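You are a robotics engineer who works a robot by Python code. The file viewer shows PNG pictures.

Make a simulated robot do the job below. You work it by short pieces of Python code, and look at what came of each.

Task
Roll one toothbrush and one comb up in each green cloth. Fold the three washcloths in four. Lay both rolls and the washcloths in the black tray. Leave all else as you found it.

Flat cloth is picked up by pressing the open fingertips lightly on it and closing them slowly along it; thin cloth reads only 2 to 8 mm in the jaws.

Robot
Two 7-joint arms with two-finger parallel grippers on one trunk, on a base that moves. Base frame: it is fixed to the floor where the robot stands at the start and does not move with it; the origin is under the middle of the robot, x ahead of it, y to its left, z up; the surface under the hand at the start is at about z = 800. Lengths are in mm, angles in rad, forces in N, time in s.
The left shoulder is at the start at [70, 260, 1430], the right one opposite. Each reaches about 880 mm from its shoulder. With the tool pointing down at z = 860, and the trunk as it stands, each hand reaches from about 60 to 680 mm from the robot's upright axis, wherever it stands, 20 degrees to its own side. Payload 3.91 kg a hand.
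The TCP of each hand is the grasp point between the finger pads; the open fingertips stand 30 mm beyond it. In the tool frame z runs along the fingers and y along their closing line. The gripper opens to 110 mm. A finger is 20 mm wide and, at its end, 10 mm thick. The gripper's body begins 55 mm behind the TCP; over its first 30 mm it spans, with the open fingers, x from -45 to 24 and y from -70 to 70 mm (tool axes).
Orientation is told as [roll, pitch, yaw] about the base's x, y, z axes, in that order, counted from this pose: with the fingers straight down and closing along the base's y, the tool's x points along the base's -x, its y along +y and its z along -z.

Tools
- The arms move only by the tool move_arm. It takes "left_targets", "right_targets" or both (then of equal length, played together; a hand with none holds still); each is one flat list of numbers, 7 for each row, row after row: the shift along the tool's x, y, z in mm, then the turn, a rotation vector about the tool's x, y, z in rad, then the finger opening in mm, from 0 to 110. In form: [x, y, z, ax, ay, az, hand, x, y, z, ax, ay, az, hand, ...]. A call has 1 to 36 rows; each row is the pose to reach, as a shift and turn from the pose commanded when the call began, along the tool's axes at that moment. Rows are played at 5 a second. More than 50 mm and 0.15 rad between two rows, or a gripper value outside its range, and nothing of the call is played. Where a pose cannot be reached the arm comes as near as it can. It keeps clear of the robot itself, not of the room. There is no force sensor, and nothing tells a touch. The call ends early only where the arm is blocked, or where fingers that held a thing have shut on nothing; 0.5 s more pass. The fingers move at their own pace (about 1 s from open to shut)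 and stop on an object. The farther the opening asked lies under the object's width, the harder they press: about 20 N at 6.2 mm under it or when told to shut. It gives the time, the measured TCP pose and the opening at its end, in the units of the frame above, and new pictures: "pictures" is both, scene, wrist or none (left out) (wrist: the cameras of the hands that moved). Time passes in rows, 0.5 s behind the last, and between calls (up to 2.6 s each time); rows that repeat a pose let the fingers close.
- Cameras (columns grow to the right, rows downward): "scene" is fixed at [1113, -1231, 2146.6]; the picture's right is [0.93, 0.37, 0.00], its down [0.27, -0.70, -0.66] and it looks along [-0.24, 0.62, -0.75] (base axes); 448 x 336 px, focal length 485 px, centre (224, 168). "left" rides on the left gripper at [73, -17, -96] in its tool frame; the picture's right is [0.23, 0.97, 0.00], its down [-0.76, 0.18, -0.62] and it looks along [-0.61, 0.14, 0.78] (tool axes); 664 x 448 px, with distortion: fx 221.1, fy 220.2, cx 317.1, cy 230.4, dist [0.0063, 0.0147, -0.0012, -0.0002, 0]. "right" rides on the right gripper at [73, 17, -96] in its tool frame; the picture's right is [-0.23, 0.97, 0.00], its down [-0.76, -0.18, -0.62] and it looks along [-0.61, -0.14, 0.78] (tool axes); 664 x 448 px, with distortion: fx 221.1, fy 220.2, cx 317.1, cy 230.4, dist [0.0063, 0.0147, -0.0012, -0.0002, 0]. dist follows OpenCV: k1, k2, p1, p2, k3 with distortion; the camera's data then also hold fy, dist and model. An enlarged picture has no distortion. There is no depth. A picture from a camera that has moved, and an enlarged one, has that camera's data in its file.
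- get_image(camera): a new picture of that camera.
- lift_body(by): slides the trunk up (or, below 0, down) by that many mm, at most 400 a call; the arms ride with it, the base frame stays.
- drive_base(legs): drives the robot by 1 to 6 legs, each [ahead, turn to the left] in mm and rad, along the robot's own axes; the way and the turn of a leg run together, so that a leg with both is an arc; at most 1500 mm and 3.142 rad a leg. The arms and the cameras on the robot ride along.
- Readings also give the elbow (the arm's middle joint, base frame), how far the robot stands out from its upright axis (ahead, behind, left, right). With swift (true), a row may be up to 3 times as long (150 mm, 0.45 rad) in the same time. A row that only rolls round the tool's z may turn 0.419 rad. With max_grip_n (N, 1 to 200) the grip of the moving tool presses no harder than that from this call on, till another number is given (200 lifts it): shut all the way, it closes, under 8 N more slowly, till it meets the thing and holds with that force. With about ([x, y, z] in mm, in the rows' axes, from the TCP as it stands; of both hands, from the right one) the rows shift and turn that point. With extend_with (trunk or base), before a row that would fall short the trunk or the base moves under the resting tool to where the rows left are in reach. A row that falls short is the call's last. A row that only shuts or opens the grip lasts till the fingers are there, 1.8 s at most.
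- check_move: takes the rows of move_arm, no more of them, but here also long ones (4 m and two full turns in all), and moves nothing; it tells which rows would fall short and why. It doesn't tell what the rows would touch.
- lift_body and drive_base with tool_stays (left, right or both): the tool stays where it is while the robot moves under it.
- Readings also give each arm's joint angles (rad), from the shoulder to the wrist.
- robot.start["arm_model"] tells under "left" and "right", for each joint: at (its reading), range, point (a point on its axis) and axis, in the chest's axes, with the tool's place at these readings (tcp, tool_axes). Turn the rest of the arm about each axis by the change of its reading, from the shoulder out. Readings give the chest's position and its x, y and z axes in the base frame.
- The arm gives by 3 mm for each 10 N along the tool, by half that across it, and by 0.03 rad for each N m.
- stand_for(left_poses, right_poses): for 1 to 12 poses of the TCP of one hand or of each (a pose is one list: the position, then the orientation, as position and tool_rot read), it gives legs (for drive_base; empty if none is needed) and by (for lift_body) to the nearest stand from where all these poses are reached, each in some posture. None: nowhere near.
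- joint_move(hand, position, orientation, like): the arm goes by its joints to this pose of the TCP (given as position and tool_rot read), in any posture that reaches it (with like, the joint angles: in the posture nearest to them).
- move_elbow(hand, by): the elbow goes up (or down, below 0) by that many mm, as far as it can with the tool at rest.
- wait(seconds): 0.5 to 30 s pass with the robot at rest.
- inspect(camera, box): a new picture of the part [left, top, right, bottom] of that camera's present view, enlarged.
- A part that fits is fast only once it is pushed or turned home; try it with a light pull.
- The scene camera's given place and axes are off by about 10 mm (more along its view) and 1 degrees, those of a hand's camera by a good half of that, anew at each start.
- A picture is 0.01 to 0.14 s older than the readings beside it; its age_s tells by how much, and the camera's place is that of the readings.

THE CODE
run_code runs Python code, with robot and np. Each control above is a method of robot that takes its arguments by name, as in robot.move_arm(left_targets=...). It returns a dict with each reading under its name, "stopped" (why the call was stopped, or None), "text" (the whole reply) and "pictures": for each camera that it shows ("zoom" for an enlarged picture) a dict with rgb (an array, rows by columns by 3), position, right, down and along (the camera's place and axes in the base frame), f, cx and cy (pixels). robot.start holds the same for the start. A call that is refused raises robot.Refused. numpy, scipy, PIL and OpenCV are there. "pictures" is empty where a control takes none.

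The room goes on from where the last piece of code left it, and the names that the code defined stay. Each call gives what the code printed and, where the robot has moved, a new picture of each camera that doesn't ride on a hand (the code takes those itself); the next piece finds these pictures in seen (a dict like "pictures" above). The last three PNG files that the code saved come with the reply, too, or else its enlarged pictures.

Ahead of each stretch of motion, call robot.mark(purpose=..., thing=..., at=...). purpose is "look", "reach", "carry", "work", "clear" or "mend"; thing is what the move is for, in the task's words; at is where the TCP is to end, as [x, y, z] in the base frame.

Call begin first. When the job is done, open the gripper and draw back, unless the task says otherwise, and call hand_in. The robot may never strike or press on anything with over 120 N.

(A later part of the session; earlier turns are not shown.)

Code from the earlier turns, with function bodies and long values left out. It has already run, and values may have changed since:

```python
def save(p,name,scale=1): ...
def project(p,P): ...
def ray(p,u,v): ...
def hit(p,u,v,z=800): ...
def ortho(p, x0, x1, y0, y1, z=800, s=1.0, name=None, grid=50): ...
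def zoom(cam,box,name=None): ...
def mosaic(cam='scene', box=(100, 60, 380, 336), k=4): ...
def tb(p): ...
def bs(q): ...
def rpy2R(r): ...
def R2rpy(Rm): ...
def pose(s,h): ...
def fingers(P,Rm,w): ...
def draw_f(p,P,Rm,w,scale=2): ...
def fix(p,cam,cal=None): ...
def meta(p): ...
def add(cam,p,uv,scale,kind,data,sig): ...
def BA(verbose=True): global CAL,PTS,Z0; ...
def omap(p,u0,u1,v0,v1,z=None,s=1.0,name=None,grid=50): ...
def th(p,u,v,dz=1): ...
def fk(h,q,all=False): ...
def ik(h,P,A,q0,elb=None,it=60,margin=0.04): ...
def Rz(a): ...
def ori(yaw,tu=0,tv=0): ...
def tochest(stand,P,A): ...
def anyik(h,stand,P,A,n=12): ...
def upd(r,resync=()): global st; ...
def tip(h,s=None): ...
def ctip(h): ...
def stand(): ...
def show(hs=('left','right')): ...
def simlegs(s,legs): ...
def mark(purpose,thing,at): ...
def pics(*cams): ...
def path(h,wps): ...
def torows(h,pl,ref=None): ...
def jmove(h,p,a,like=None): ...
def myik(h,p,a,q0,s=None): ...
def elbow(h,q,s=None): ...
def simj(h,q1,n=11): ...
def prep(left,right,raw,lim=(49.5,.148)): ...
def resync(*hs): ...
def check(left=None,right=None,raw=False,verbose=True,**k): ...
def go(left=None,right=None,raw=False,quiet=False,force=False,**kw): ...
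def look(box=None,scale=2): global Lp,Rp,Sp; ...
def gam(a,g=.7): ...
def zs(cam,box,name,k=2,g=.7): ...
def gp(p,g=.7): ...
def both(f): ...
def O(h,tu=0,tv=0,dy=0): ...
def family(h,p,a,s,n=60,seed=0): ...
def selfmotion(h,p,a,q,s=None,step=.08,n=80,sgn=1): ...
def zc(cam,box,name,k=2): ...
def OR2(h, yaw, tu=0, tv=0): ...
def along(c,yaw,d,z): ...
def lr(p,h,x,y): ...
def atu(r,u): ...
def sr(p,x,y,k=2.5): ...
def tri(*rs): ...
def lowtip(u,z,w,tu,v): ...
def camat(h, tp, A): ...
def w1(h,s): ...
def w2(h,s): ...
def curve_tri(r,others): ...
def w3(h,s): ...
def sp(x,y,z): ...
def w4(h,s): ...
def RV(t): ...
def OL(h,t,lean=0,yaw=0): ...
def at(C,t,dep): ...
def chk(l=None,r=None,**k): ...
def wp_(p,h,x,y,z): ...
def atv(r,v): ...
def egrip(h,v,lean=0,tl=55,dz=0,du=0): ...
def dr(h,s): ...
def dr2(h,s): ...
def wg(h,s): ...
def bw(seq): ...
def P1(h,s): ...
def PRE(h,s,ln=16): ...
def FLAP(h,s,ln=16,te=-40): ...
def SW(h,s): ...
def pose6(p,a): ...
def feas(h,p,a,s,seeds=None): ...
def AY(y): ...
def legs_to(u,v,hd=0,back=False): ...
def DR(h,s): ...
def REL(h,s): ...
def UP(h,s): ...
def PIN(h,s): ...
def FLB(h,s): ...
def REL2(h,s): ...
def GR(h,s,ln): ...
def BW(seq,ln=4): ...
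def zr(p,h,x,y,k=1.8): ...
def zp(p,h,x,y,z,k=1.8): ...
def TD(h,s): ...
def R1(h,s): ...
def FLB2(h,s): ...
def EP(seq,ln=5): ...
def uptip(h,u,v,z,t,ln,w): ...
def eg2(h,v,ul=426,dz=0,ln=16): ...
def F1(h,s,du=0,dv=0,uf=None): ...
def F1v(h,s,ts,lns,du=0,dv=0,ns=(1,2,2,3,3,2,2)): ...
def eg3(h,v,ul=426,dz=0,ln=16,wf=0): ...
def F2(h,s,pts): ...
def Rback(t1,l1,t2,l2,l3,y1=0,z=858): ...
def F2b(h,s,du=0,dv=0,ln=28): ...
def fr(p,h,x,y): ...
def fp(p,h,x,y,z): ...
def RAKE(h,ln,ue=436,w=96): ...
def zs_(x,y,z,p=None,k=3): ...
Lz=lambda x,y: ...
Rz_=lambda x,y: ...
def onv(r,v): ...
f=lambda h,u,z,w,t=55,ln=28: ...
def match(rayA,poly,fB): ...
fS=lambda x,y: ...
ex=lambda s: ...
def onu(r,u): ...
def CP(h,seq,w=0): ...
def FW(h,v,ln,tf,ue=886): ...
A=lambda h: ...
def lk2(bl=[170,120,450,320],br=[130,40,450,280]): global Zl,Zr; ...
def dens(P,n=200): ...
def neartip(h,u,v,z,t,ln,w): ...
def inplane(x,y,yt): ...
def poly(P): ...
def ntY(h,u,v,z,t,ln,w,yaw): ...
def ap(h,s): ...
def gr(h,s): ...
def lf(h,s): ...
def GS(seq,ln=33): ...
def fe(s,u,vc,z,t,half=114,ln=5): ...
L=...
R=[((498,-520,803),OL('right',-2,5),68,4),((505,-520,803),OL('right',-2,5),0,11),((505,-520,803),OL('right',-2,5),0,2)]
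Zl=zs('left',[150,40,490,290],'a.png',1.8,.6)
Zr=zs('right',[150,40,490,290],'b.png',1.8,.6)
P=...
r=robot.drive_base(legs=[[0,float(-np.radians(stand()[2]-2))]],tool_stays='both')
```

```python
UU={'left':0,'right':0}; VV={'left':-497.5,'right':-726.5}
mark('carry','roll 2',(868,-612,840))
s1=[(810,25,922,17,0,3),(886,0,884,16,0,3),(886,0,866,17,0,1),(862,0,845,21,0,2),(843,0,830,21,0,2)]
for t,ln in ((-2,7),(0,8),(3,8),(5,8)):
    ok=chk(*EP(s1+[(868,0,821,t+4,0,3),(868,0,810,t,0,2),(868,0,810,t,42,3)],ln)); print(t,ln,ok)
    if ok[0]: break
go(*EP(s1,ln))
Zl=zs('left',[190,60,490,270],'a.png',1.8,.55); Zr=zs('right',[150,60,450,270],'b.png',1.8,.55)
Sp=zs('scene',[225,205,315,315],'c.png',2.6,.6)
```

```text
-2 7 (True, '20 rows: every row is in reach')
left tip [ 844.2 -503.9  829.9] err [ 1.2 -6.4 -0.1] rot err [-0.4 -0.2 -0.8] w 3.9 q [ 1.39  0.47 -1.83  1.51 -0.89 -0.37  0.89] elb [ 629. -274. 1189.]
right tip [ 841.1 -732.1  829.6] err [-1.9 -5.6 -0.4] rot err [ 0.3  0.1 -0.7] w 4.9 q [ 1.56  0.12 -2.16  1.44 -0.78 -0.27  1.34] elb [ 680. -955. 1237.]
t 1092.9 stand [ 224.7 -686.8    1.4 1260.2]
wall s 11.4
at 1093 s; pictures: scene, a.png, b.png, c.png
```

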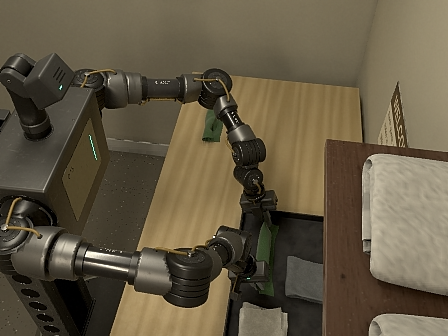

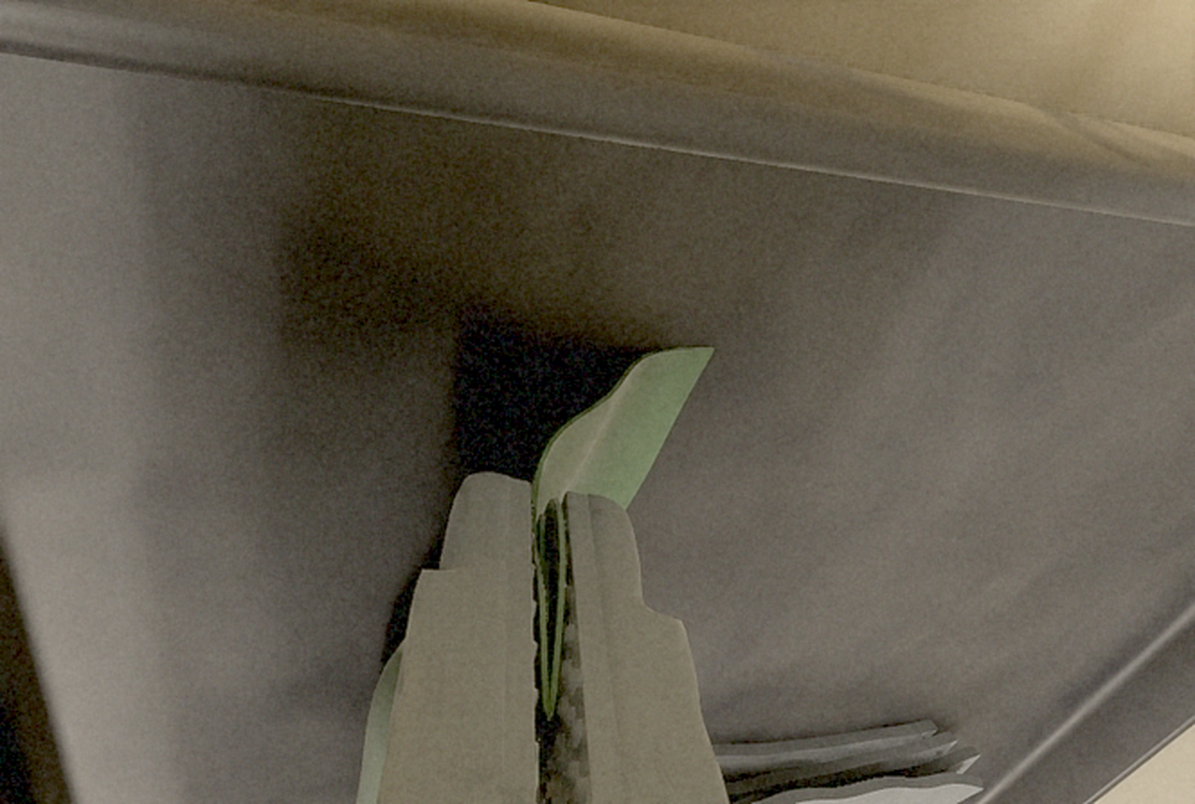

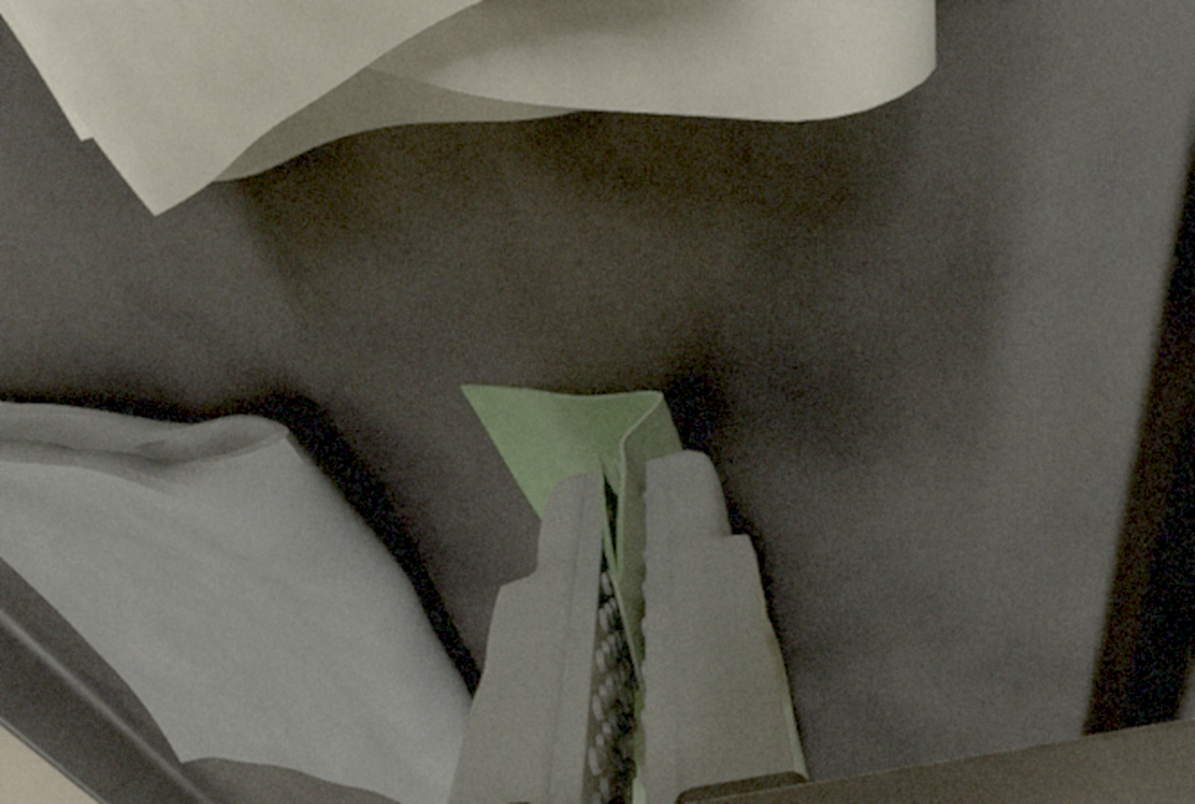

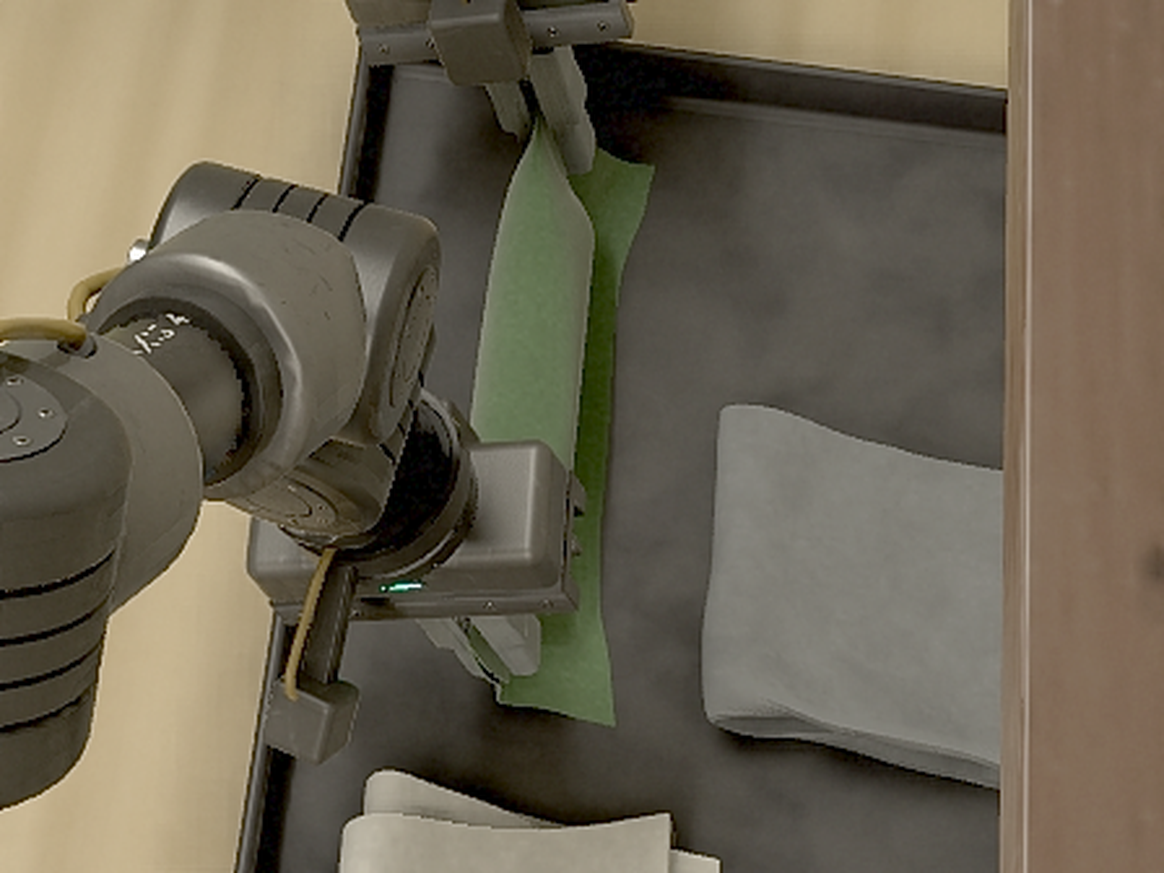

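```python
show()
Sp=zs('scene',[225,205,315,315],'c.png',2.6,1.0)
```

```text
left tip [ 844.2 -503.9  829.9] err [ 1.2 -6.4 -0.1] rot err [-0.4 -0.2 -0.8] w 3.9 q [ 1.39  0.47 -1.83  1.51 -0.89 -0.37  0.89] elb [ 629. -274. 1189.]
right tip [ 841.1 -732.1  829.6] err [-1.9 -5.6 -0.4] rot err [ 0.3  0.1 -0.7] w 4.9 q [ 1.56  0.12 -2.16  1.44 -0.78 -0.27  1.34] elb [ 680. -955. 1237.]
t 1092.9 stand [ 224.7 -686.8    1.4 1260.2]
at 1093 s; pictures: c.png
```

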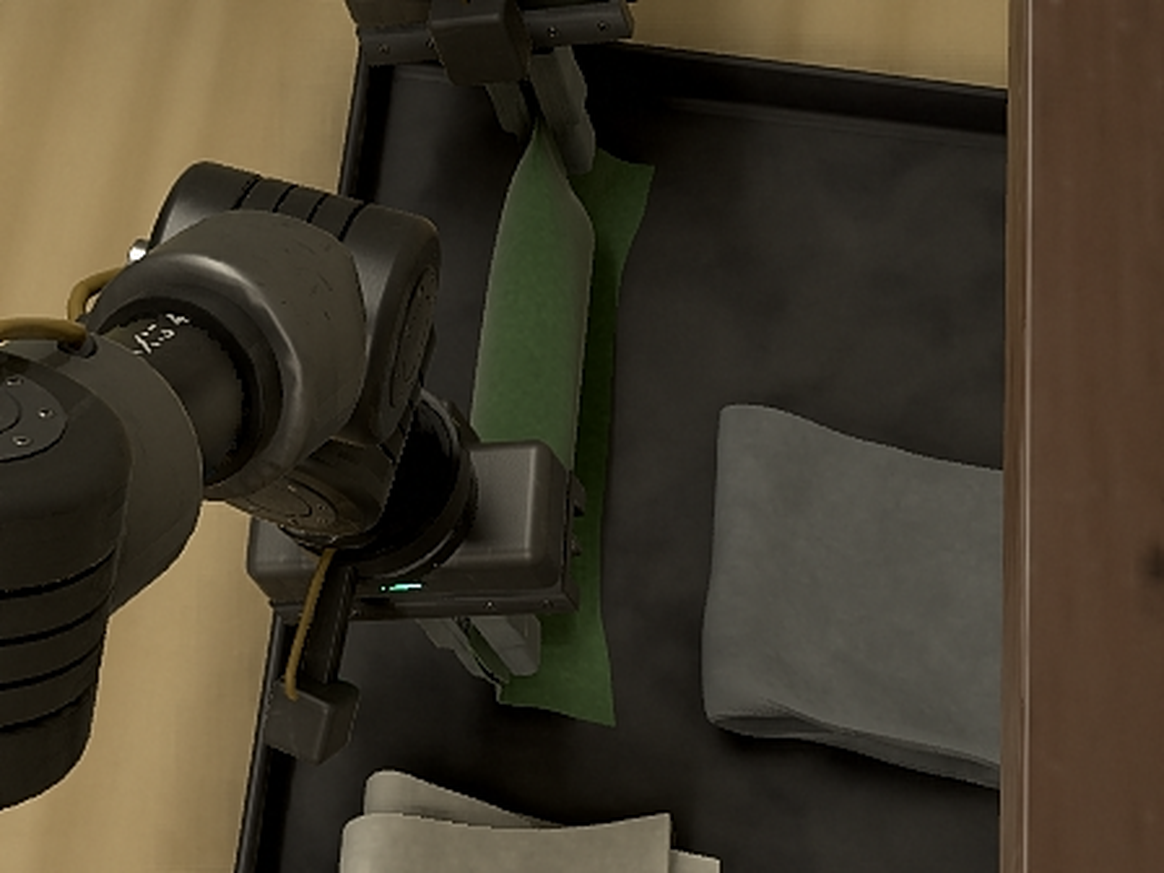

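```python
for p in [(655,168),(618,300),(603,560),(613,725),(500,700),(720,410),(705,700)]:
    print(p, zp(Sp,'scene',p[0],p[1],804,2.6))
for p in [(592,240),(578,450),(497,250),(475,400)]:
    print(p, zp(Sp,'scene',p[0],p[1],830,2.6))
look()
```

```text
(655, 168) [ 883.9 -483.9  804. ]
(618, 300) [ 873.2 -552.4  804. ]
(603, 560) [ 876.2 -673.8  804. ]
(613, 725) [ 885.3 -743.5  804. ]
(500, 700) [ 841.8 -739.5  804. ]
(720, 410) [ 917.9 -598.8  804. ]
(705, 700) [ 919.4 -727.9  804. ]
(592, 240) [ 859.5 -542.2  830. ]
(578, 450) [ 861.8 -641.7  830. ]
(497, 250) [ 821.4 -552.9  830. ]
(475, 400) [ 819.4 -625.   830. ]
at 1093 s; pictures: a.png, b.png
```

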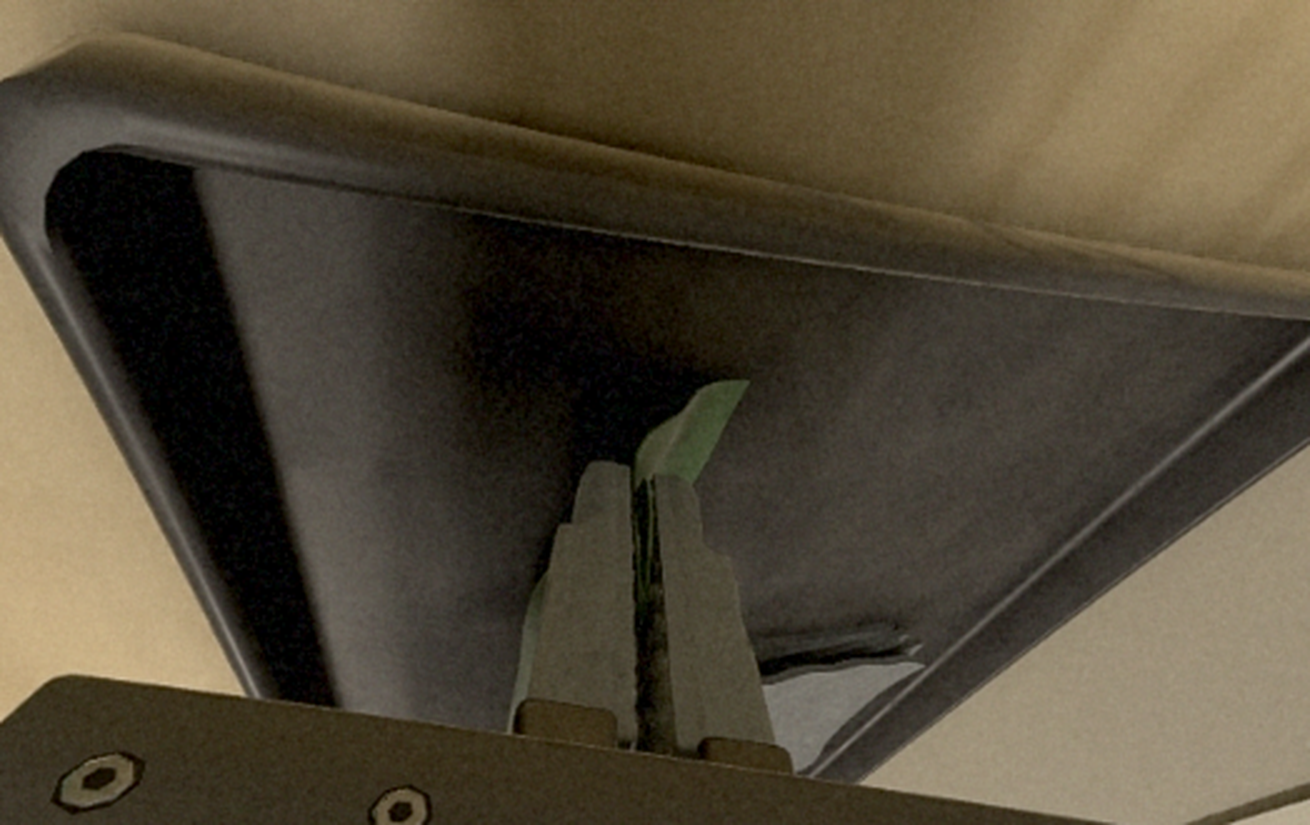

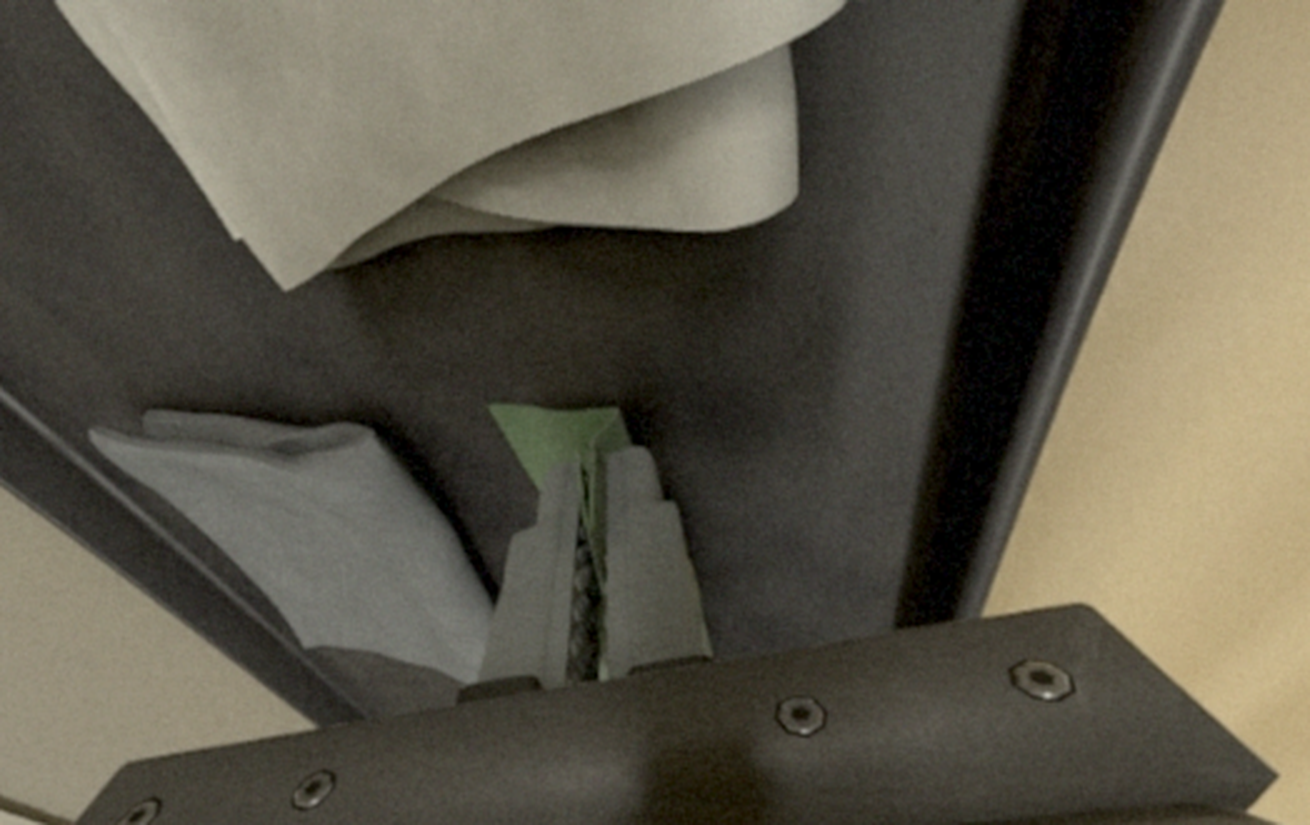

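```python
mark('carry','green roll 2',(868,-612,840))
go(*EP([(868,0,821,2,0,3),(868,0,810,-2,0,2)],7))
look()
Sp=zs('scene',[225,205,315,315],'c.png',2.6,1.0)
```

```text
left tip [ 869.9 -504.2  810.5] err [ 1.9 -6.7  0.5] rot err [-0.3 -0.2 -0.9] w 3.9 q [ 1.4   0.1  -1.95  0.64 -1.14  0.32  0.59] elb [ 660. -407. 1183.]
right tip [ 866.5 -732.3  809.2] err [-1.5 -5.8 -0.8] rot err [-0.2  0.3 -0.6] w 4.9 q [ 1.45 -0.13 -2.28  0.65 -0.92  0.54  1.04] elb [ 666. -865. 1196.]
t 1094.6 stand [ 225.  -687.1    1.4 1260.1]
wall s 11.2
at 1095 s; pictures: scene, a.png, b.png, c.png
```

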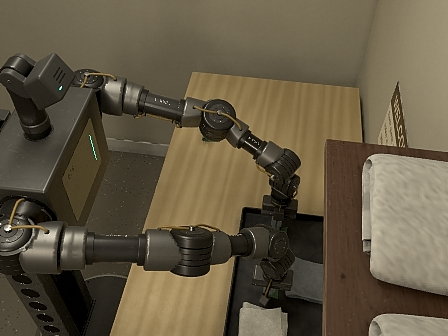

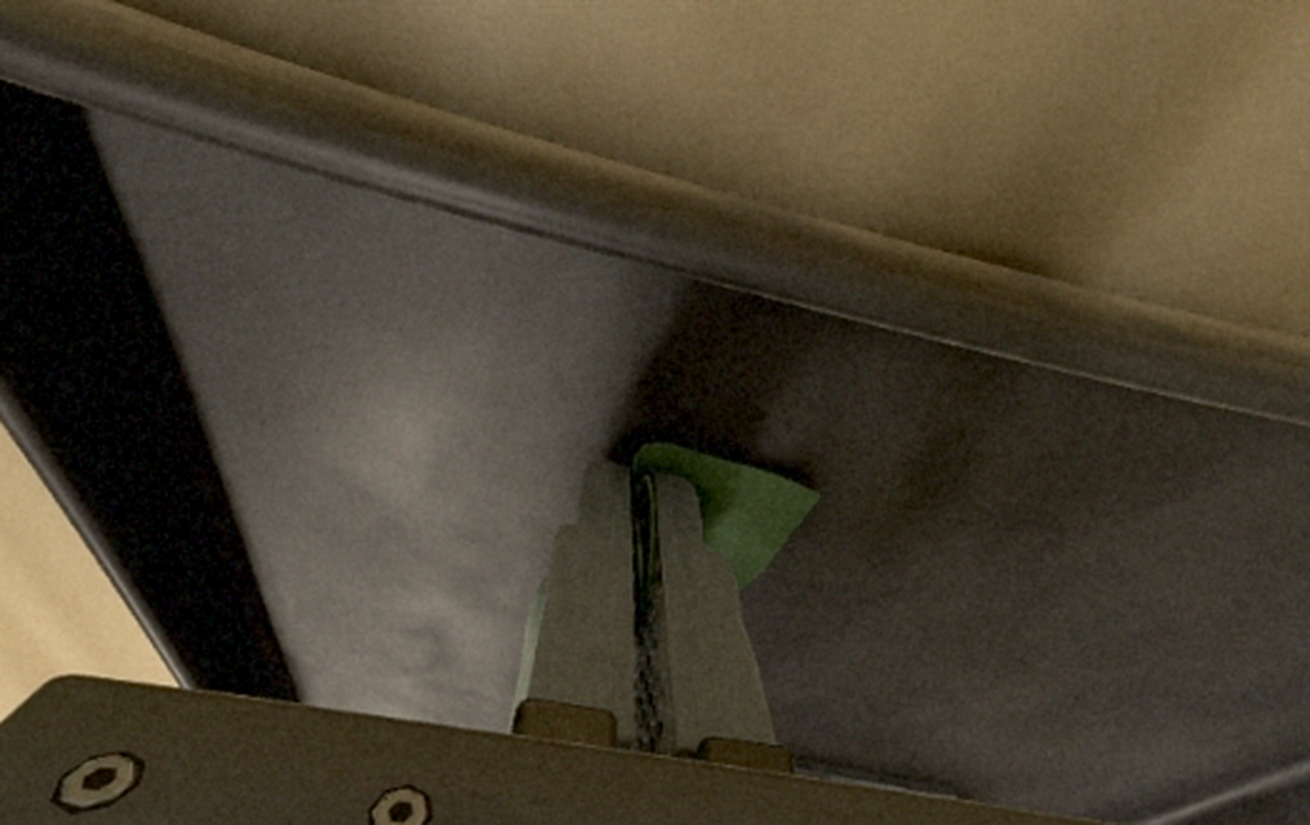

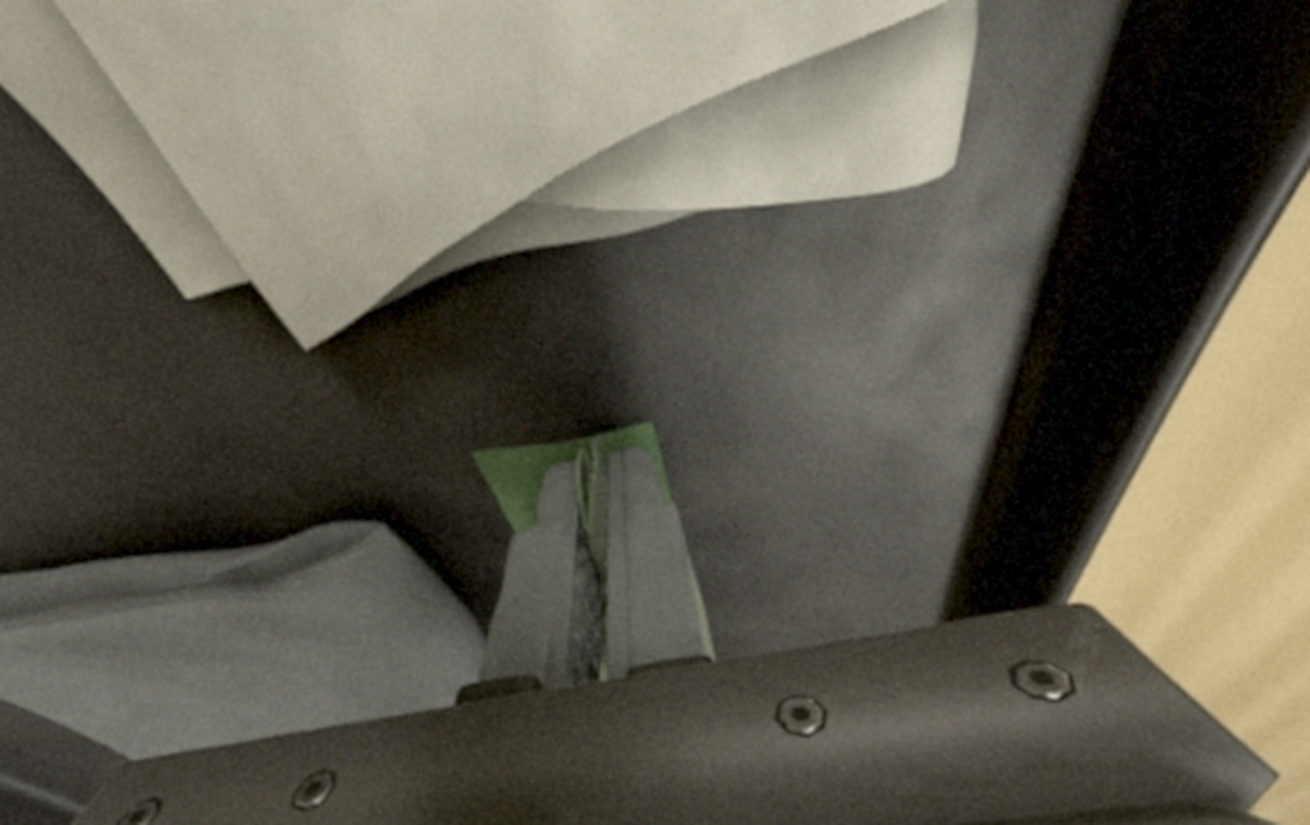

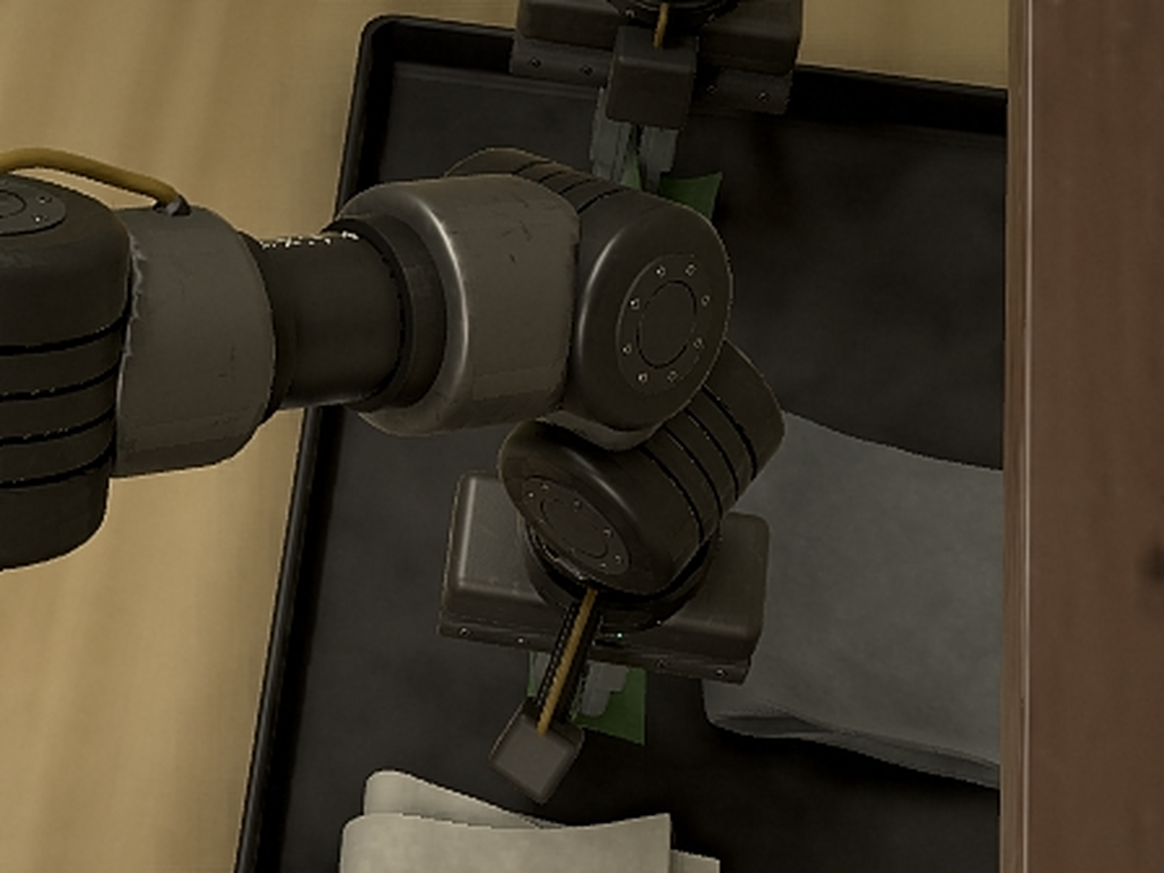

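```python
mark('clear','green roll 2',(850,-612,950))
L,R=EP([(868,0,810.5,-2,40,4),(867,0,850,0,44,3),(845,0,925,6,60,3)],7)
print(chk(L,R))
go(L,R)
look()
Sp=zs('scene',[225,205,315,315],'c.png',2.6,1.0)
```

```text
(True, '10 rows: every row is in reach')
left tip [ 845.2 -503.4  925.1] err [ 0.2 -5.9  0.1] rot err [-0.3 -0.1 -0.7] w 60.1 q [ 1.57  0.38 -1.75  1.33 -1.23  0.04  0.92] elb [ 648. -304. 1257.]
right tip [ 843.2 -731.9  924.6] err [-1.8 -5.4 -0.4] rot err [ 0.3  0.3 -0.7] w 59.8 q [ 1.7   0.1  -2.05  1.3  -1.    0.2   1.28] elb [ 679. -949. 1299.]
t 1099.1 stand [ 225.2 -686.8    1.4 1261.9]
wall s 15.9
at 1099 s; pictures: scene, a.png, b.png, c.png
```

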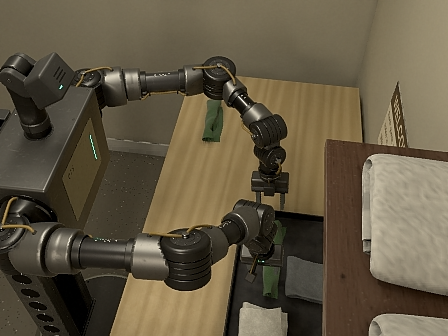

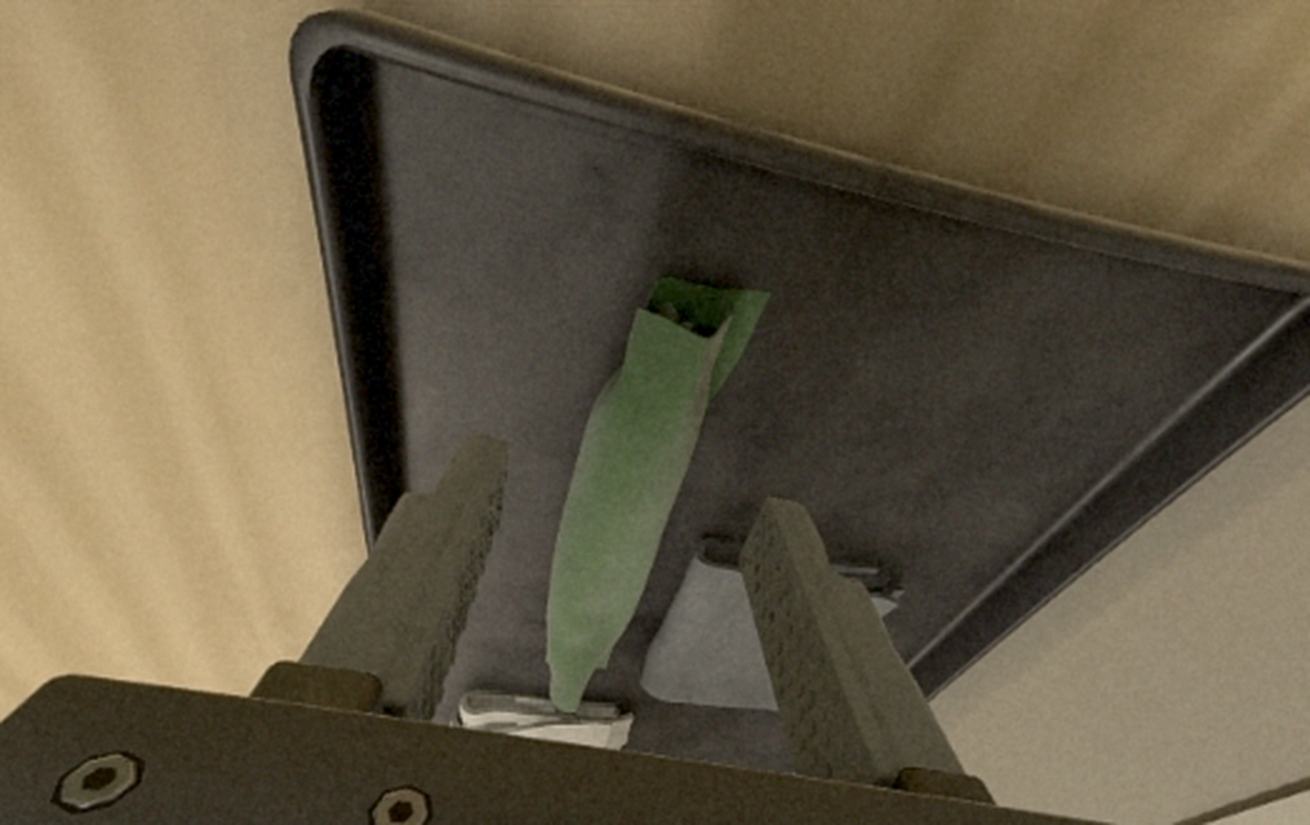

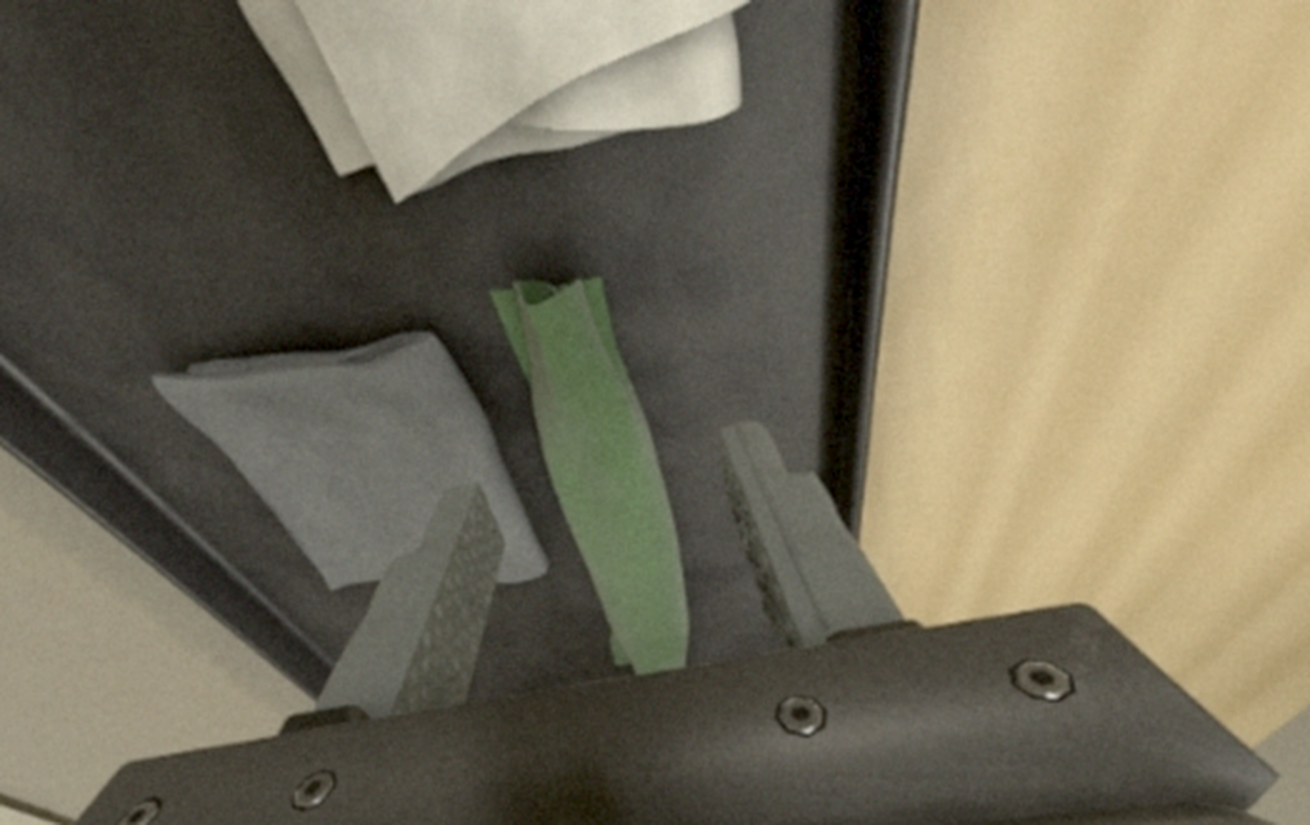

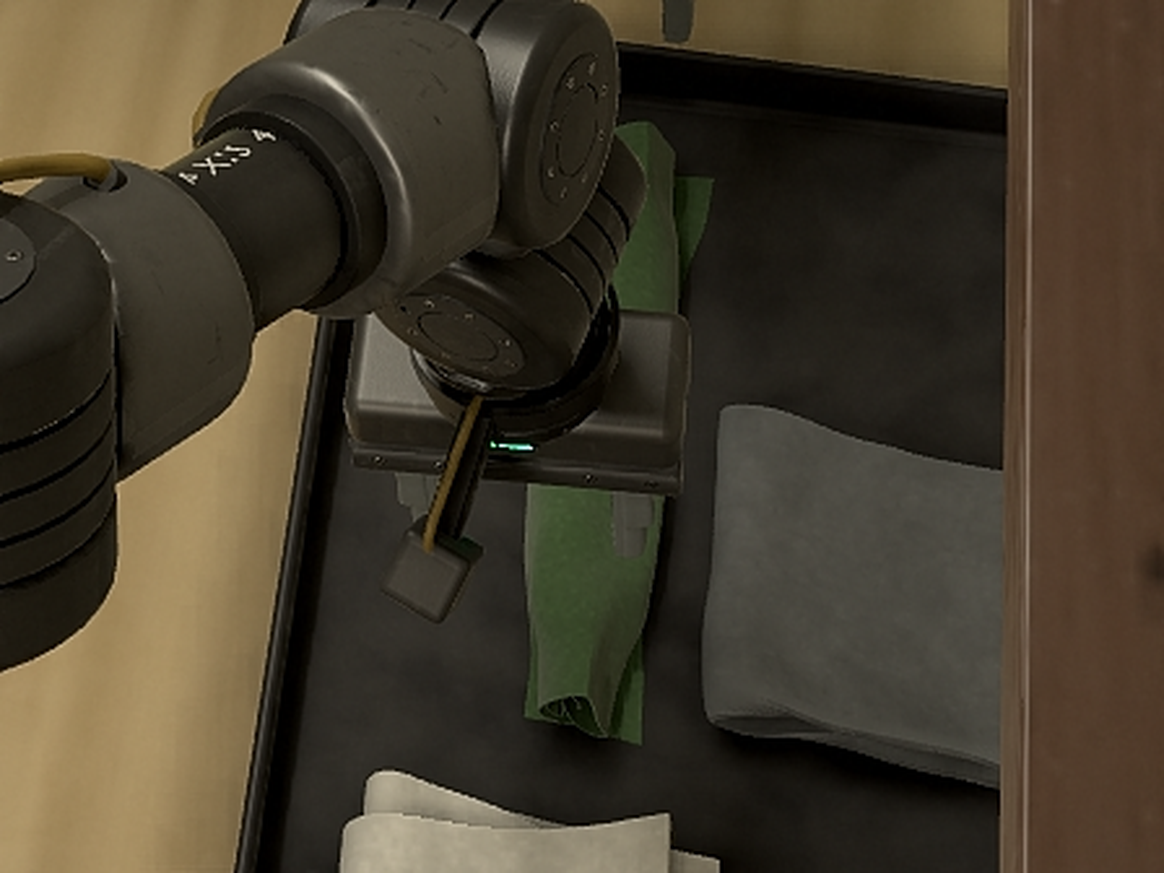

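```python
for p in [(526,520),(527,715),(660,520),(642,742),(712,180)]:
    print(p, zp(Sp,'scene',p[0],p[1],812,2.6))
S2=Sp
Sp=zs('scene',[185,90,245,150],'c.png',2.6,.9)
Zl=zs('left',[250,70,420,300],'a.png',1.8,.7)
Zr=zs('right',[240,70,400,290],'b.png',1.8,.7)
```

```text
(526, 520) [ 844.6 -665.2  812. ]
(527, 715) [ 852.4 -748.4  812. ]
(660, 520) [ 896.8 -657.4  812. ]
(642, 742) [ 896.3 -753.   812. ]
(712, 180) [ 907.8 -492.2  812. ]
at 1099 s; pictures: c.png, a.png, b.png
```

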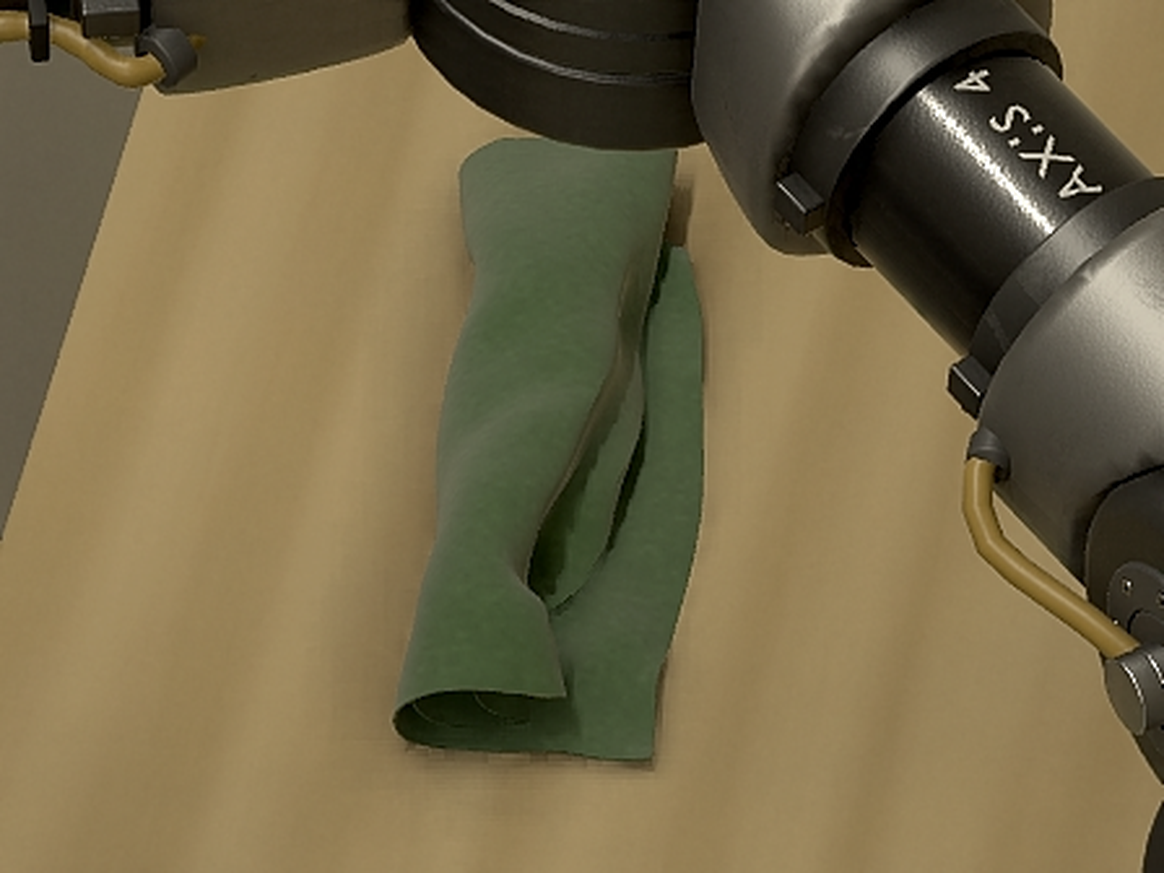

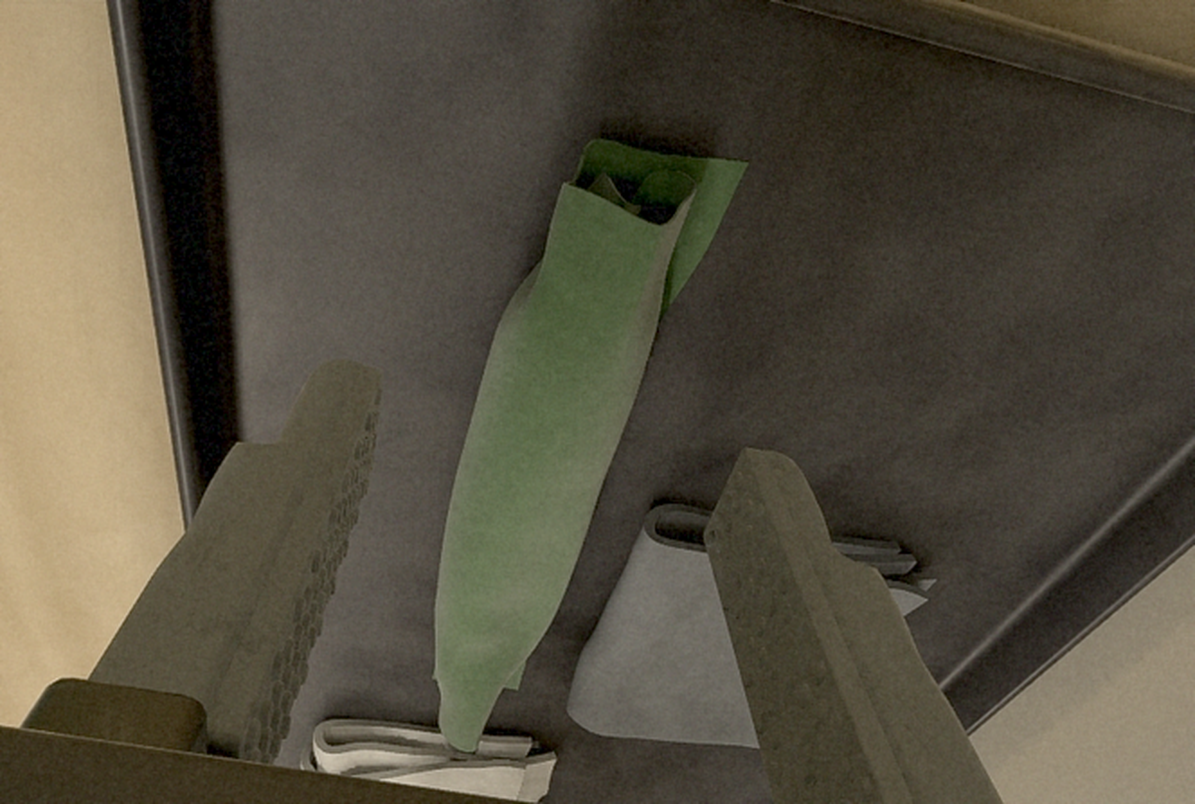

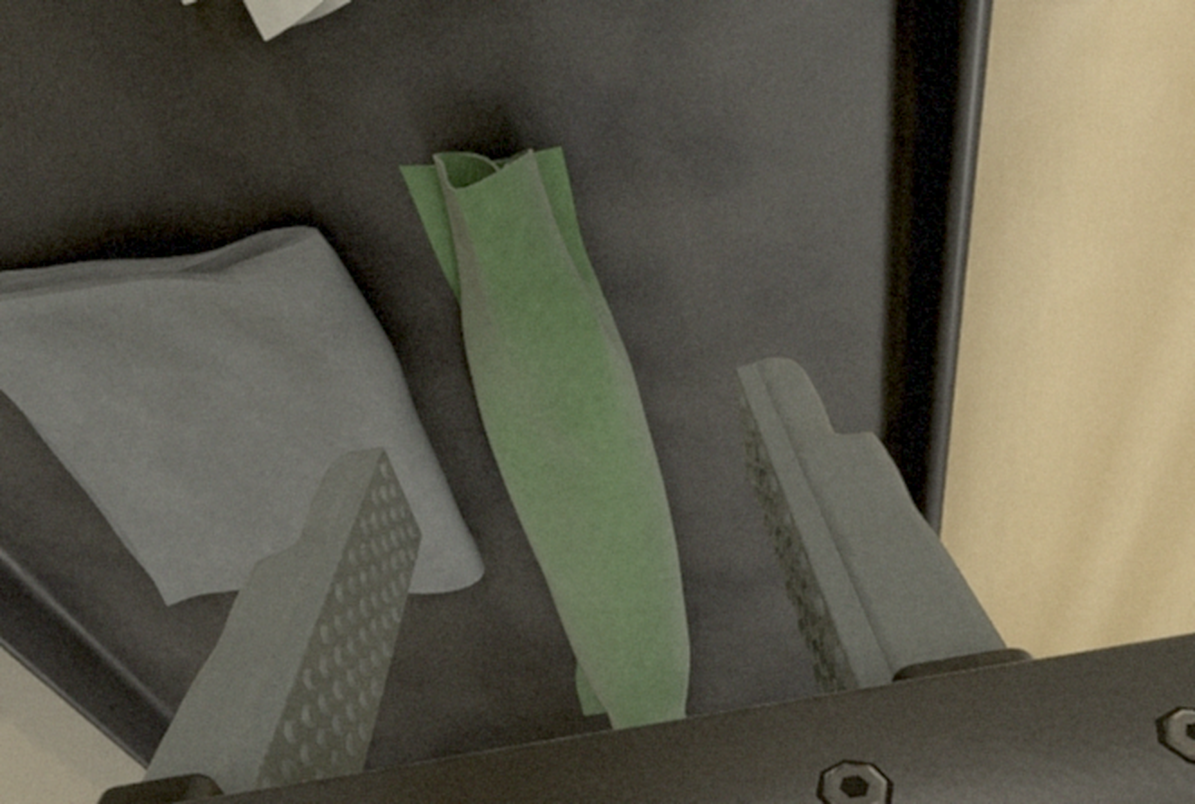

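```python
for p,z in [((395,720),812),((565,695),825),((652,760),802),((700,500),802),((685,248),802),((462,180),815),((675,150),825),((440,450),812),((540,550),825),((640,400),812)]:
    print(p, zp(Sp,'scene',p[0],p[1],z,2.6))
for s in [(150,5,0,1260),(190,5,0,1260),(190,5,0,1330),(150,5,0,1330)]:
    print(s,[fe(s,572,5,z,t,103,ln) for z,t,ln in [(803,-2,5),(925,0,5)]])
```

```text
(395, 720) [ 557.3 -122.1  812. ]
(565, 695) [ 603.1 -118.7  825. ]
(652, 760) [ 626.4 -116.8  802. ]
(700, 500) [624.5 -13.3 802. ]
(685, 248) [604.9  91.6 802. ]
(462, 180) [538.9  96.4 815. ]
(675, 150) [599.5 107.2 825. ]
(440, 450) [551.3 -14.8 812. ]
(540, 550) [587.6 -64.2 825. ]
(640, 400) [603.4  14.1 812. ]
(150, 5, 0, 1260) [[array([ 1.3 ,  0.33, -1.78,  1.83, -1.26, -0.28,  1.46]), array([ 1.49,  0.26, -2.09,  1.86, -0.98, -0.19,  1.54])], [array([ 1.52,  0.35, -1.66,  2.07, -1.41, -0.1 ,  1.71]), array([ 1.73,  0.3 , -1.96,  2.09, -1.11, -0.05,  1.75])]]
(190, 5, 0, 1260) [[array([ 1.28,  0.34, -1.8 ,  1.97, -1.28, -0.35,  1.59]), array([ 1.47,  0.26, -2.1 ,  1.99, -1.  , -0.28,  1.66])], [array([ 1.52,  0.33, -1.67,  2.22, -1.43, -0.13,  1.88]), array([ 1.73,  0.28, -1.96,  2.23, -1.12, -0.11,  1.89])]]
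(190, 5, 0, 1330) [[array([ 1.15,  0.33, -1.85,  1.79, -1.15, -0.43,  1.4 ]), array([ 1.33,  0.24, -2.16,  1.81, -0.89, -0.33,  1.51])], [array([ 1.38,  0.33, -1.76,  2.11, -1.36, -0.3 ,  1.75]), array([ 1.58,  0.26, -2.05,  2.12, -1.06, -0.26,  1.78])]]
(150, 5, 0, 1330) [[array([ 1.18,  0.31, -1.84,  1.66, -1.13, -0.35,  1.29]), array([ 1.35,  0.23, -2.16,  1.69, -0.88, -0.23,  1.42])], [array([ 1.39,  0.34, -1.74,  1.96, -1.33, -0.25,  1.6 ]), array([ 1.59,  0.28, -2.05,  1.99, -1.04, -0.17,  1.65])]]
at 1099 s; pictures: none, as the robot has not moved
```

```python
for s in [(110,-40,0,1260),(150,-60,0,1260),(190,-90,0,1260),(150,-100,0,1260),(110,-90,0,1260)]:
    out=[]
    for z in (803,930):
        qs=fe(s,572,5,z,-2,103,5)
        try: out.append([elbow(h,q,s).round() for h,q in zip(('left','right'),qs)])
        except Exception as e: out.append(str(e))
    print(s,out)
```

```text
(110, -40, 0, 1260) [[array([ 524.,  350., 1165.]), array([ 556., -326., 1215.])], [array([ 532.,  360., 1247.]), array([ 554., -343., 1305.])]]
(150, -60, 0, 1260) [[array([ 550.,  358., 1161.]), array([ 596., -331., 1207.])], [array([ 562.,  365., 1247.]), array([ 596., -344., 1302.])]]
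(190, -90, 0, 1260) [[array([ 573.,  359., 1159.]), array([ 634., -327., 1201.])], [array([ 583.,  368., 1247.]), array([ 637., -340., 1300.])]]
(150, -100, 0, 1260) [[array([ 533.,  352., 1166.]), array([ 594., -333., 1204.])], [array([ 540.,  364., 1250.]), array([ 597., -346., 1300.])]]
(110, -90, 0, 1260) [[array([ 507.,  342., 1173.]), array([ 555., -327., 1212.])], [array([ 511.,  355., 1250.]), array([ 557., -344., 1303.])]]
at 1099 s; pictures: none, as the robot has not moved
```

```python
mark('reach','green roll 1',(572,5,955))
s=stand(); print(s)
hd=s[2]
def rel(du,dv):  # robot-relative to table coords
    c,sn=np.cos(np.radians(hd)),np.sin(np.radians(hd)); return (s[0]+c*du-sn*dv, s[1]+sn*du+c*dv)
L=[((*rel(402,33+112),925),OL('left',0,8,hd),70,6)]
R=[((*rel(402,33-112),925),OL('right',0,8,hd),70,6)]
print(chk(L,R))
go(L,R)
legs=legs_to(170,-30,back=True); print(legs)
r=robot.drive_base(legs=legs); upd(r,('left','right')); print(r['stopped']); show()
look()
Sp=zs('scene',[185,90,245,150],'c.png',2.6,.9)
```

```text
(np.float64(225.21608563979333), np.float64(-686.8161724720009), np.float64(1.4168418773702531), np.float64(1261.9))
(True, '6 rows: every row is in reach')
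left tip [ 624.1 -534.4  924.3] err [ 0.6 -2.5 -0.7] rot err [-0.3 -0.  -0.7] w 71.0 q [ 1.61  0.5  -1.81  2.22 -1.23 -0.12  1.68] elb [ 632. -263. 1267.]
right tip [ 627.1 -758.5  924.4] err [-2.  -2.7 -0.6] rot err [ 0.1  0.2 -0.7] w 69.9 q [ 1.72  0.28 -1.96  2.15 -1.06 -0.1   1.83] elb [  672. -1013.  1305.]
t 1101.7 stand [ 224.9 -686.9    1.4 1259.2]
wall s 4.4
[[0.0, -1.512181067925861], [-659.2335818332374, 0.0], [0.0, 1.4874525121856124]]
None
left tip [563.3  99.1 924.5] err [0. 0. 0.] rot err [0. 0. 0.] w 71.0 q [ 1.61  0.49 -1.81  2.22 -1.24 -0.12  1.69] elb [ 571.  368. 1267.]
right tip [ 566.2 -124.6  924.2] err [0. 0. 0.] rot err [0. 0. 0.] w 69.9 q [ 1.72  0.28 -1.96  2.15 -1.06 -0.1   1.83] elb [ 610. -380. 1304.]
t 1112.9 stand [ 163.2  -52.7    1.4 1259.2]
at 1113 s; pictures: scene, a.png, b.png, c.png
```

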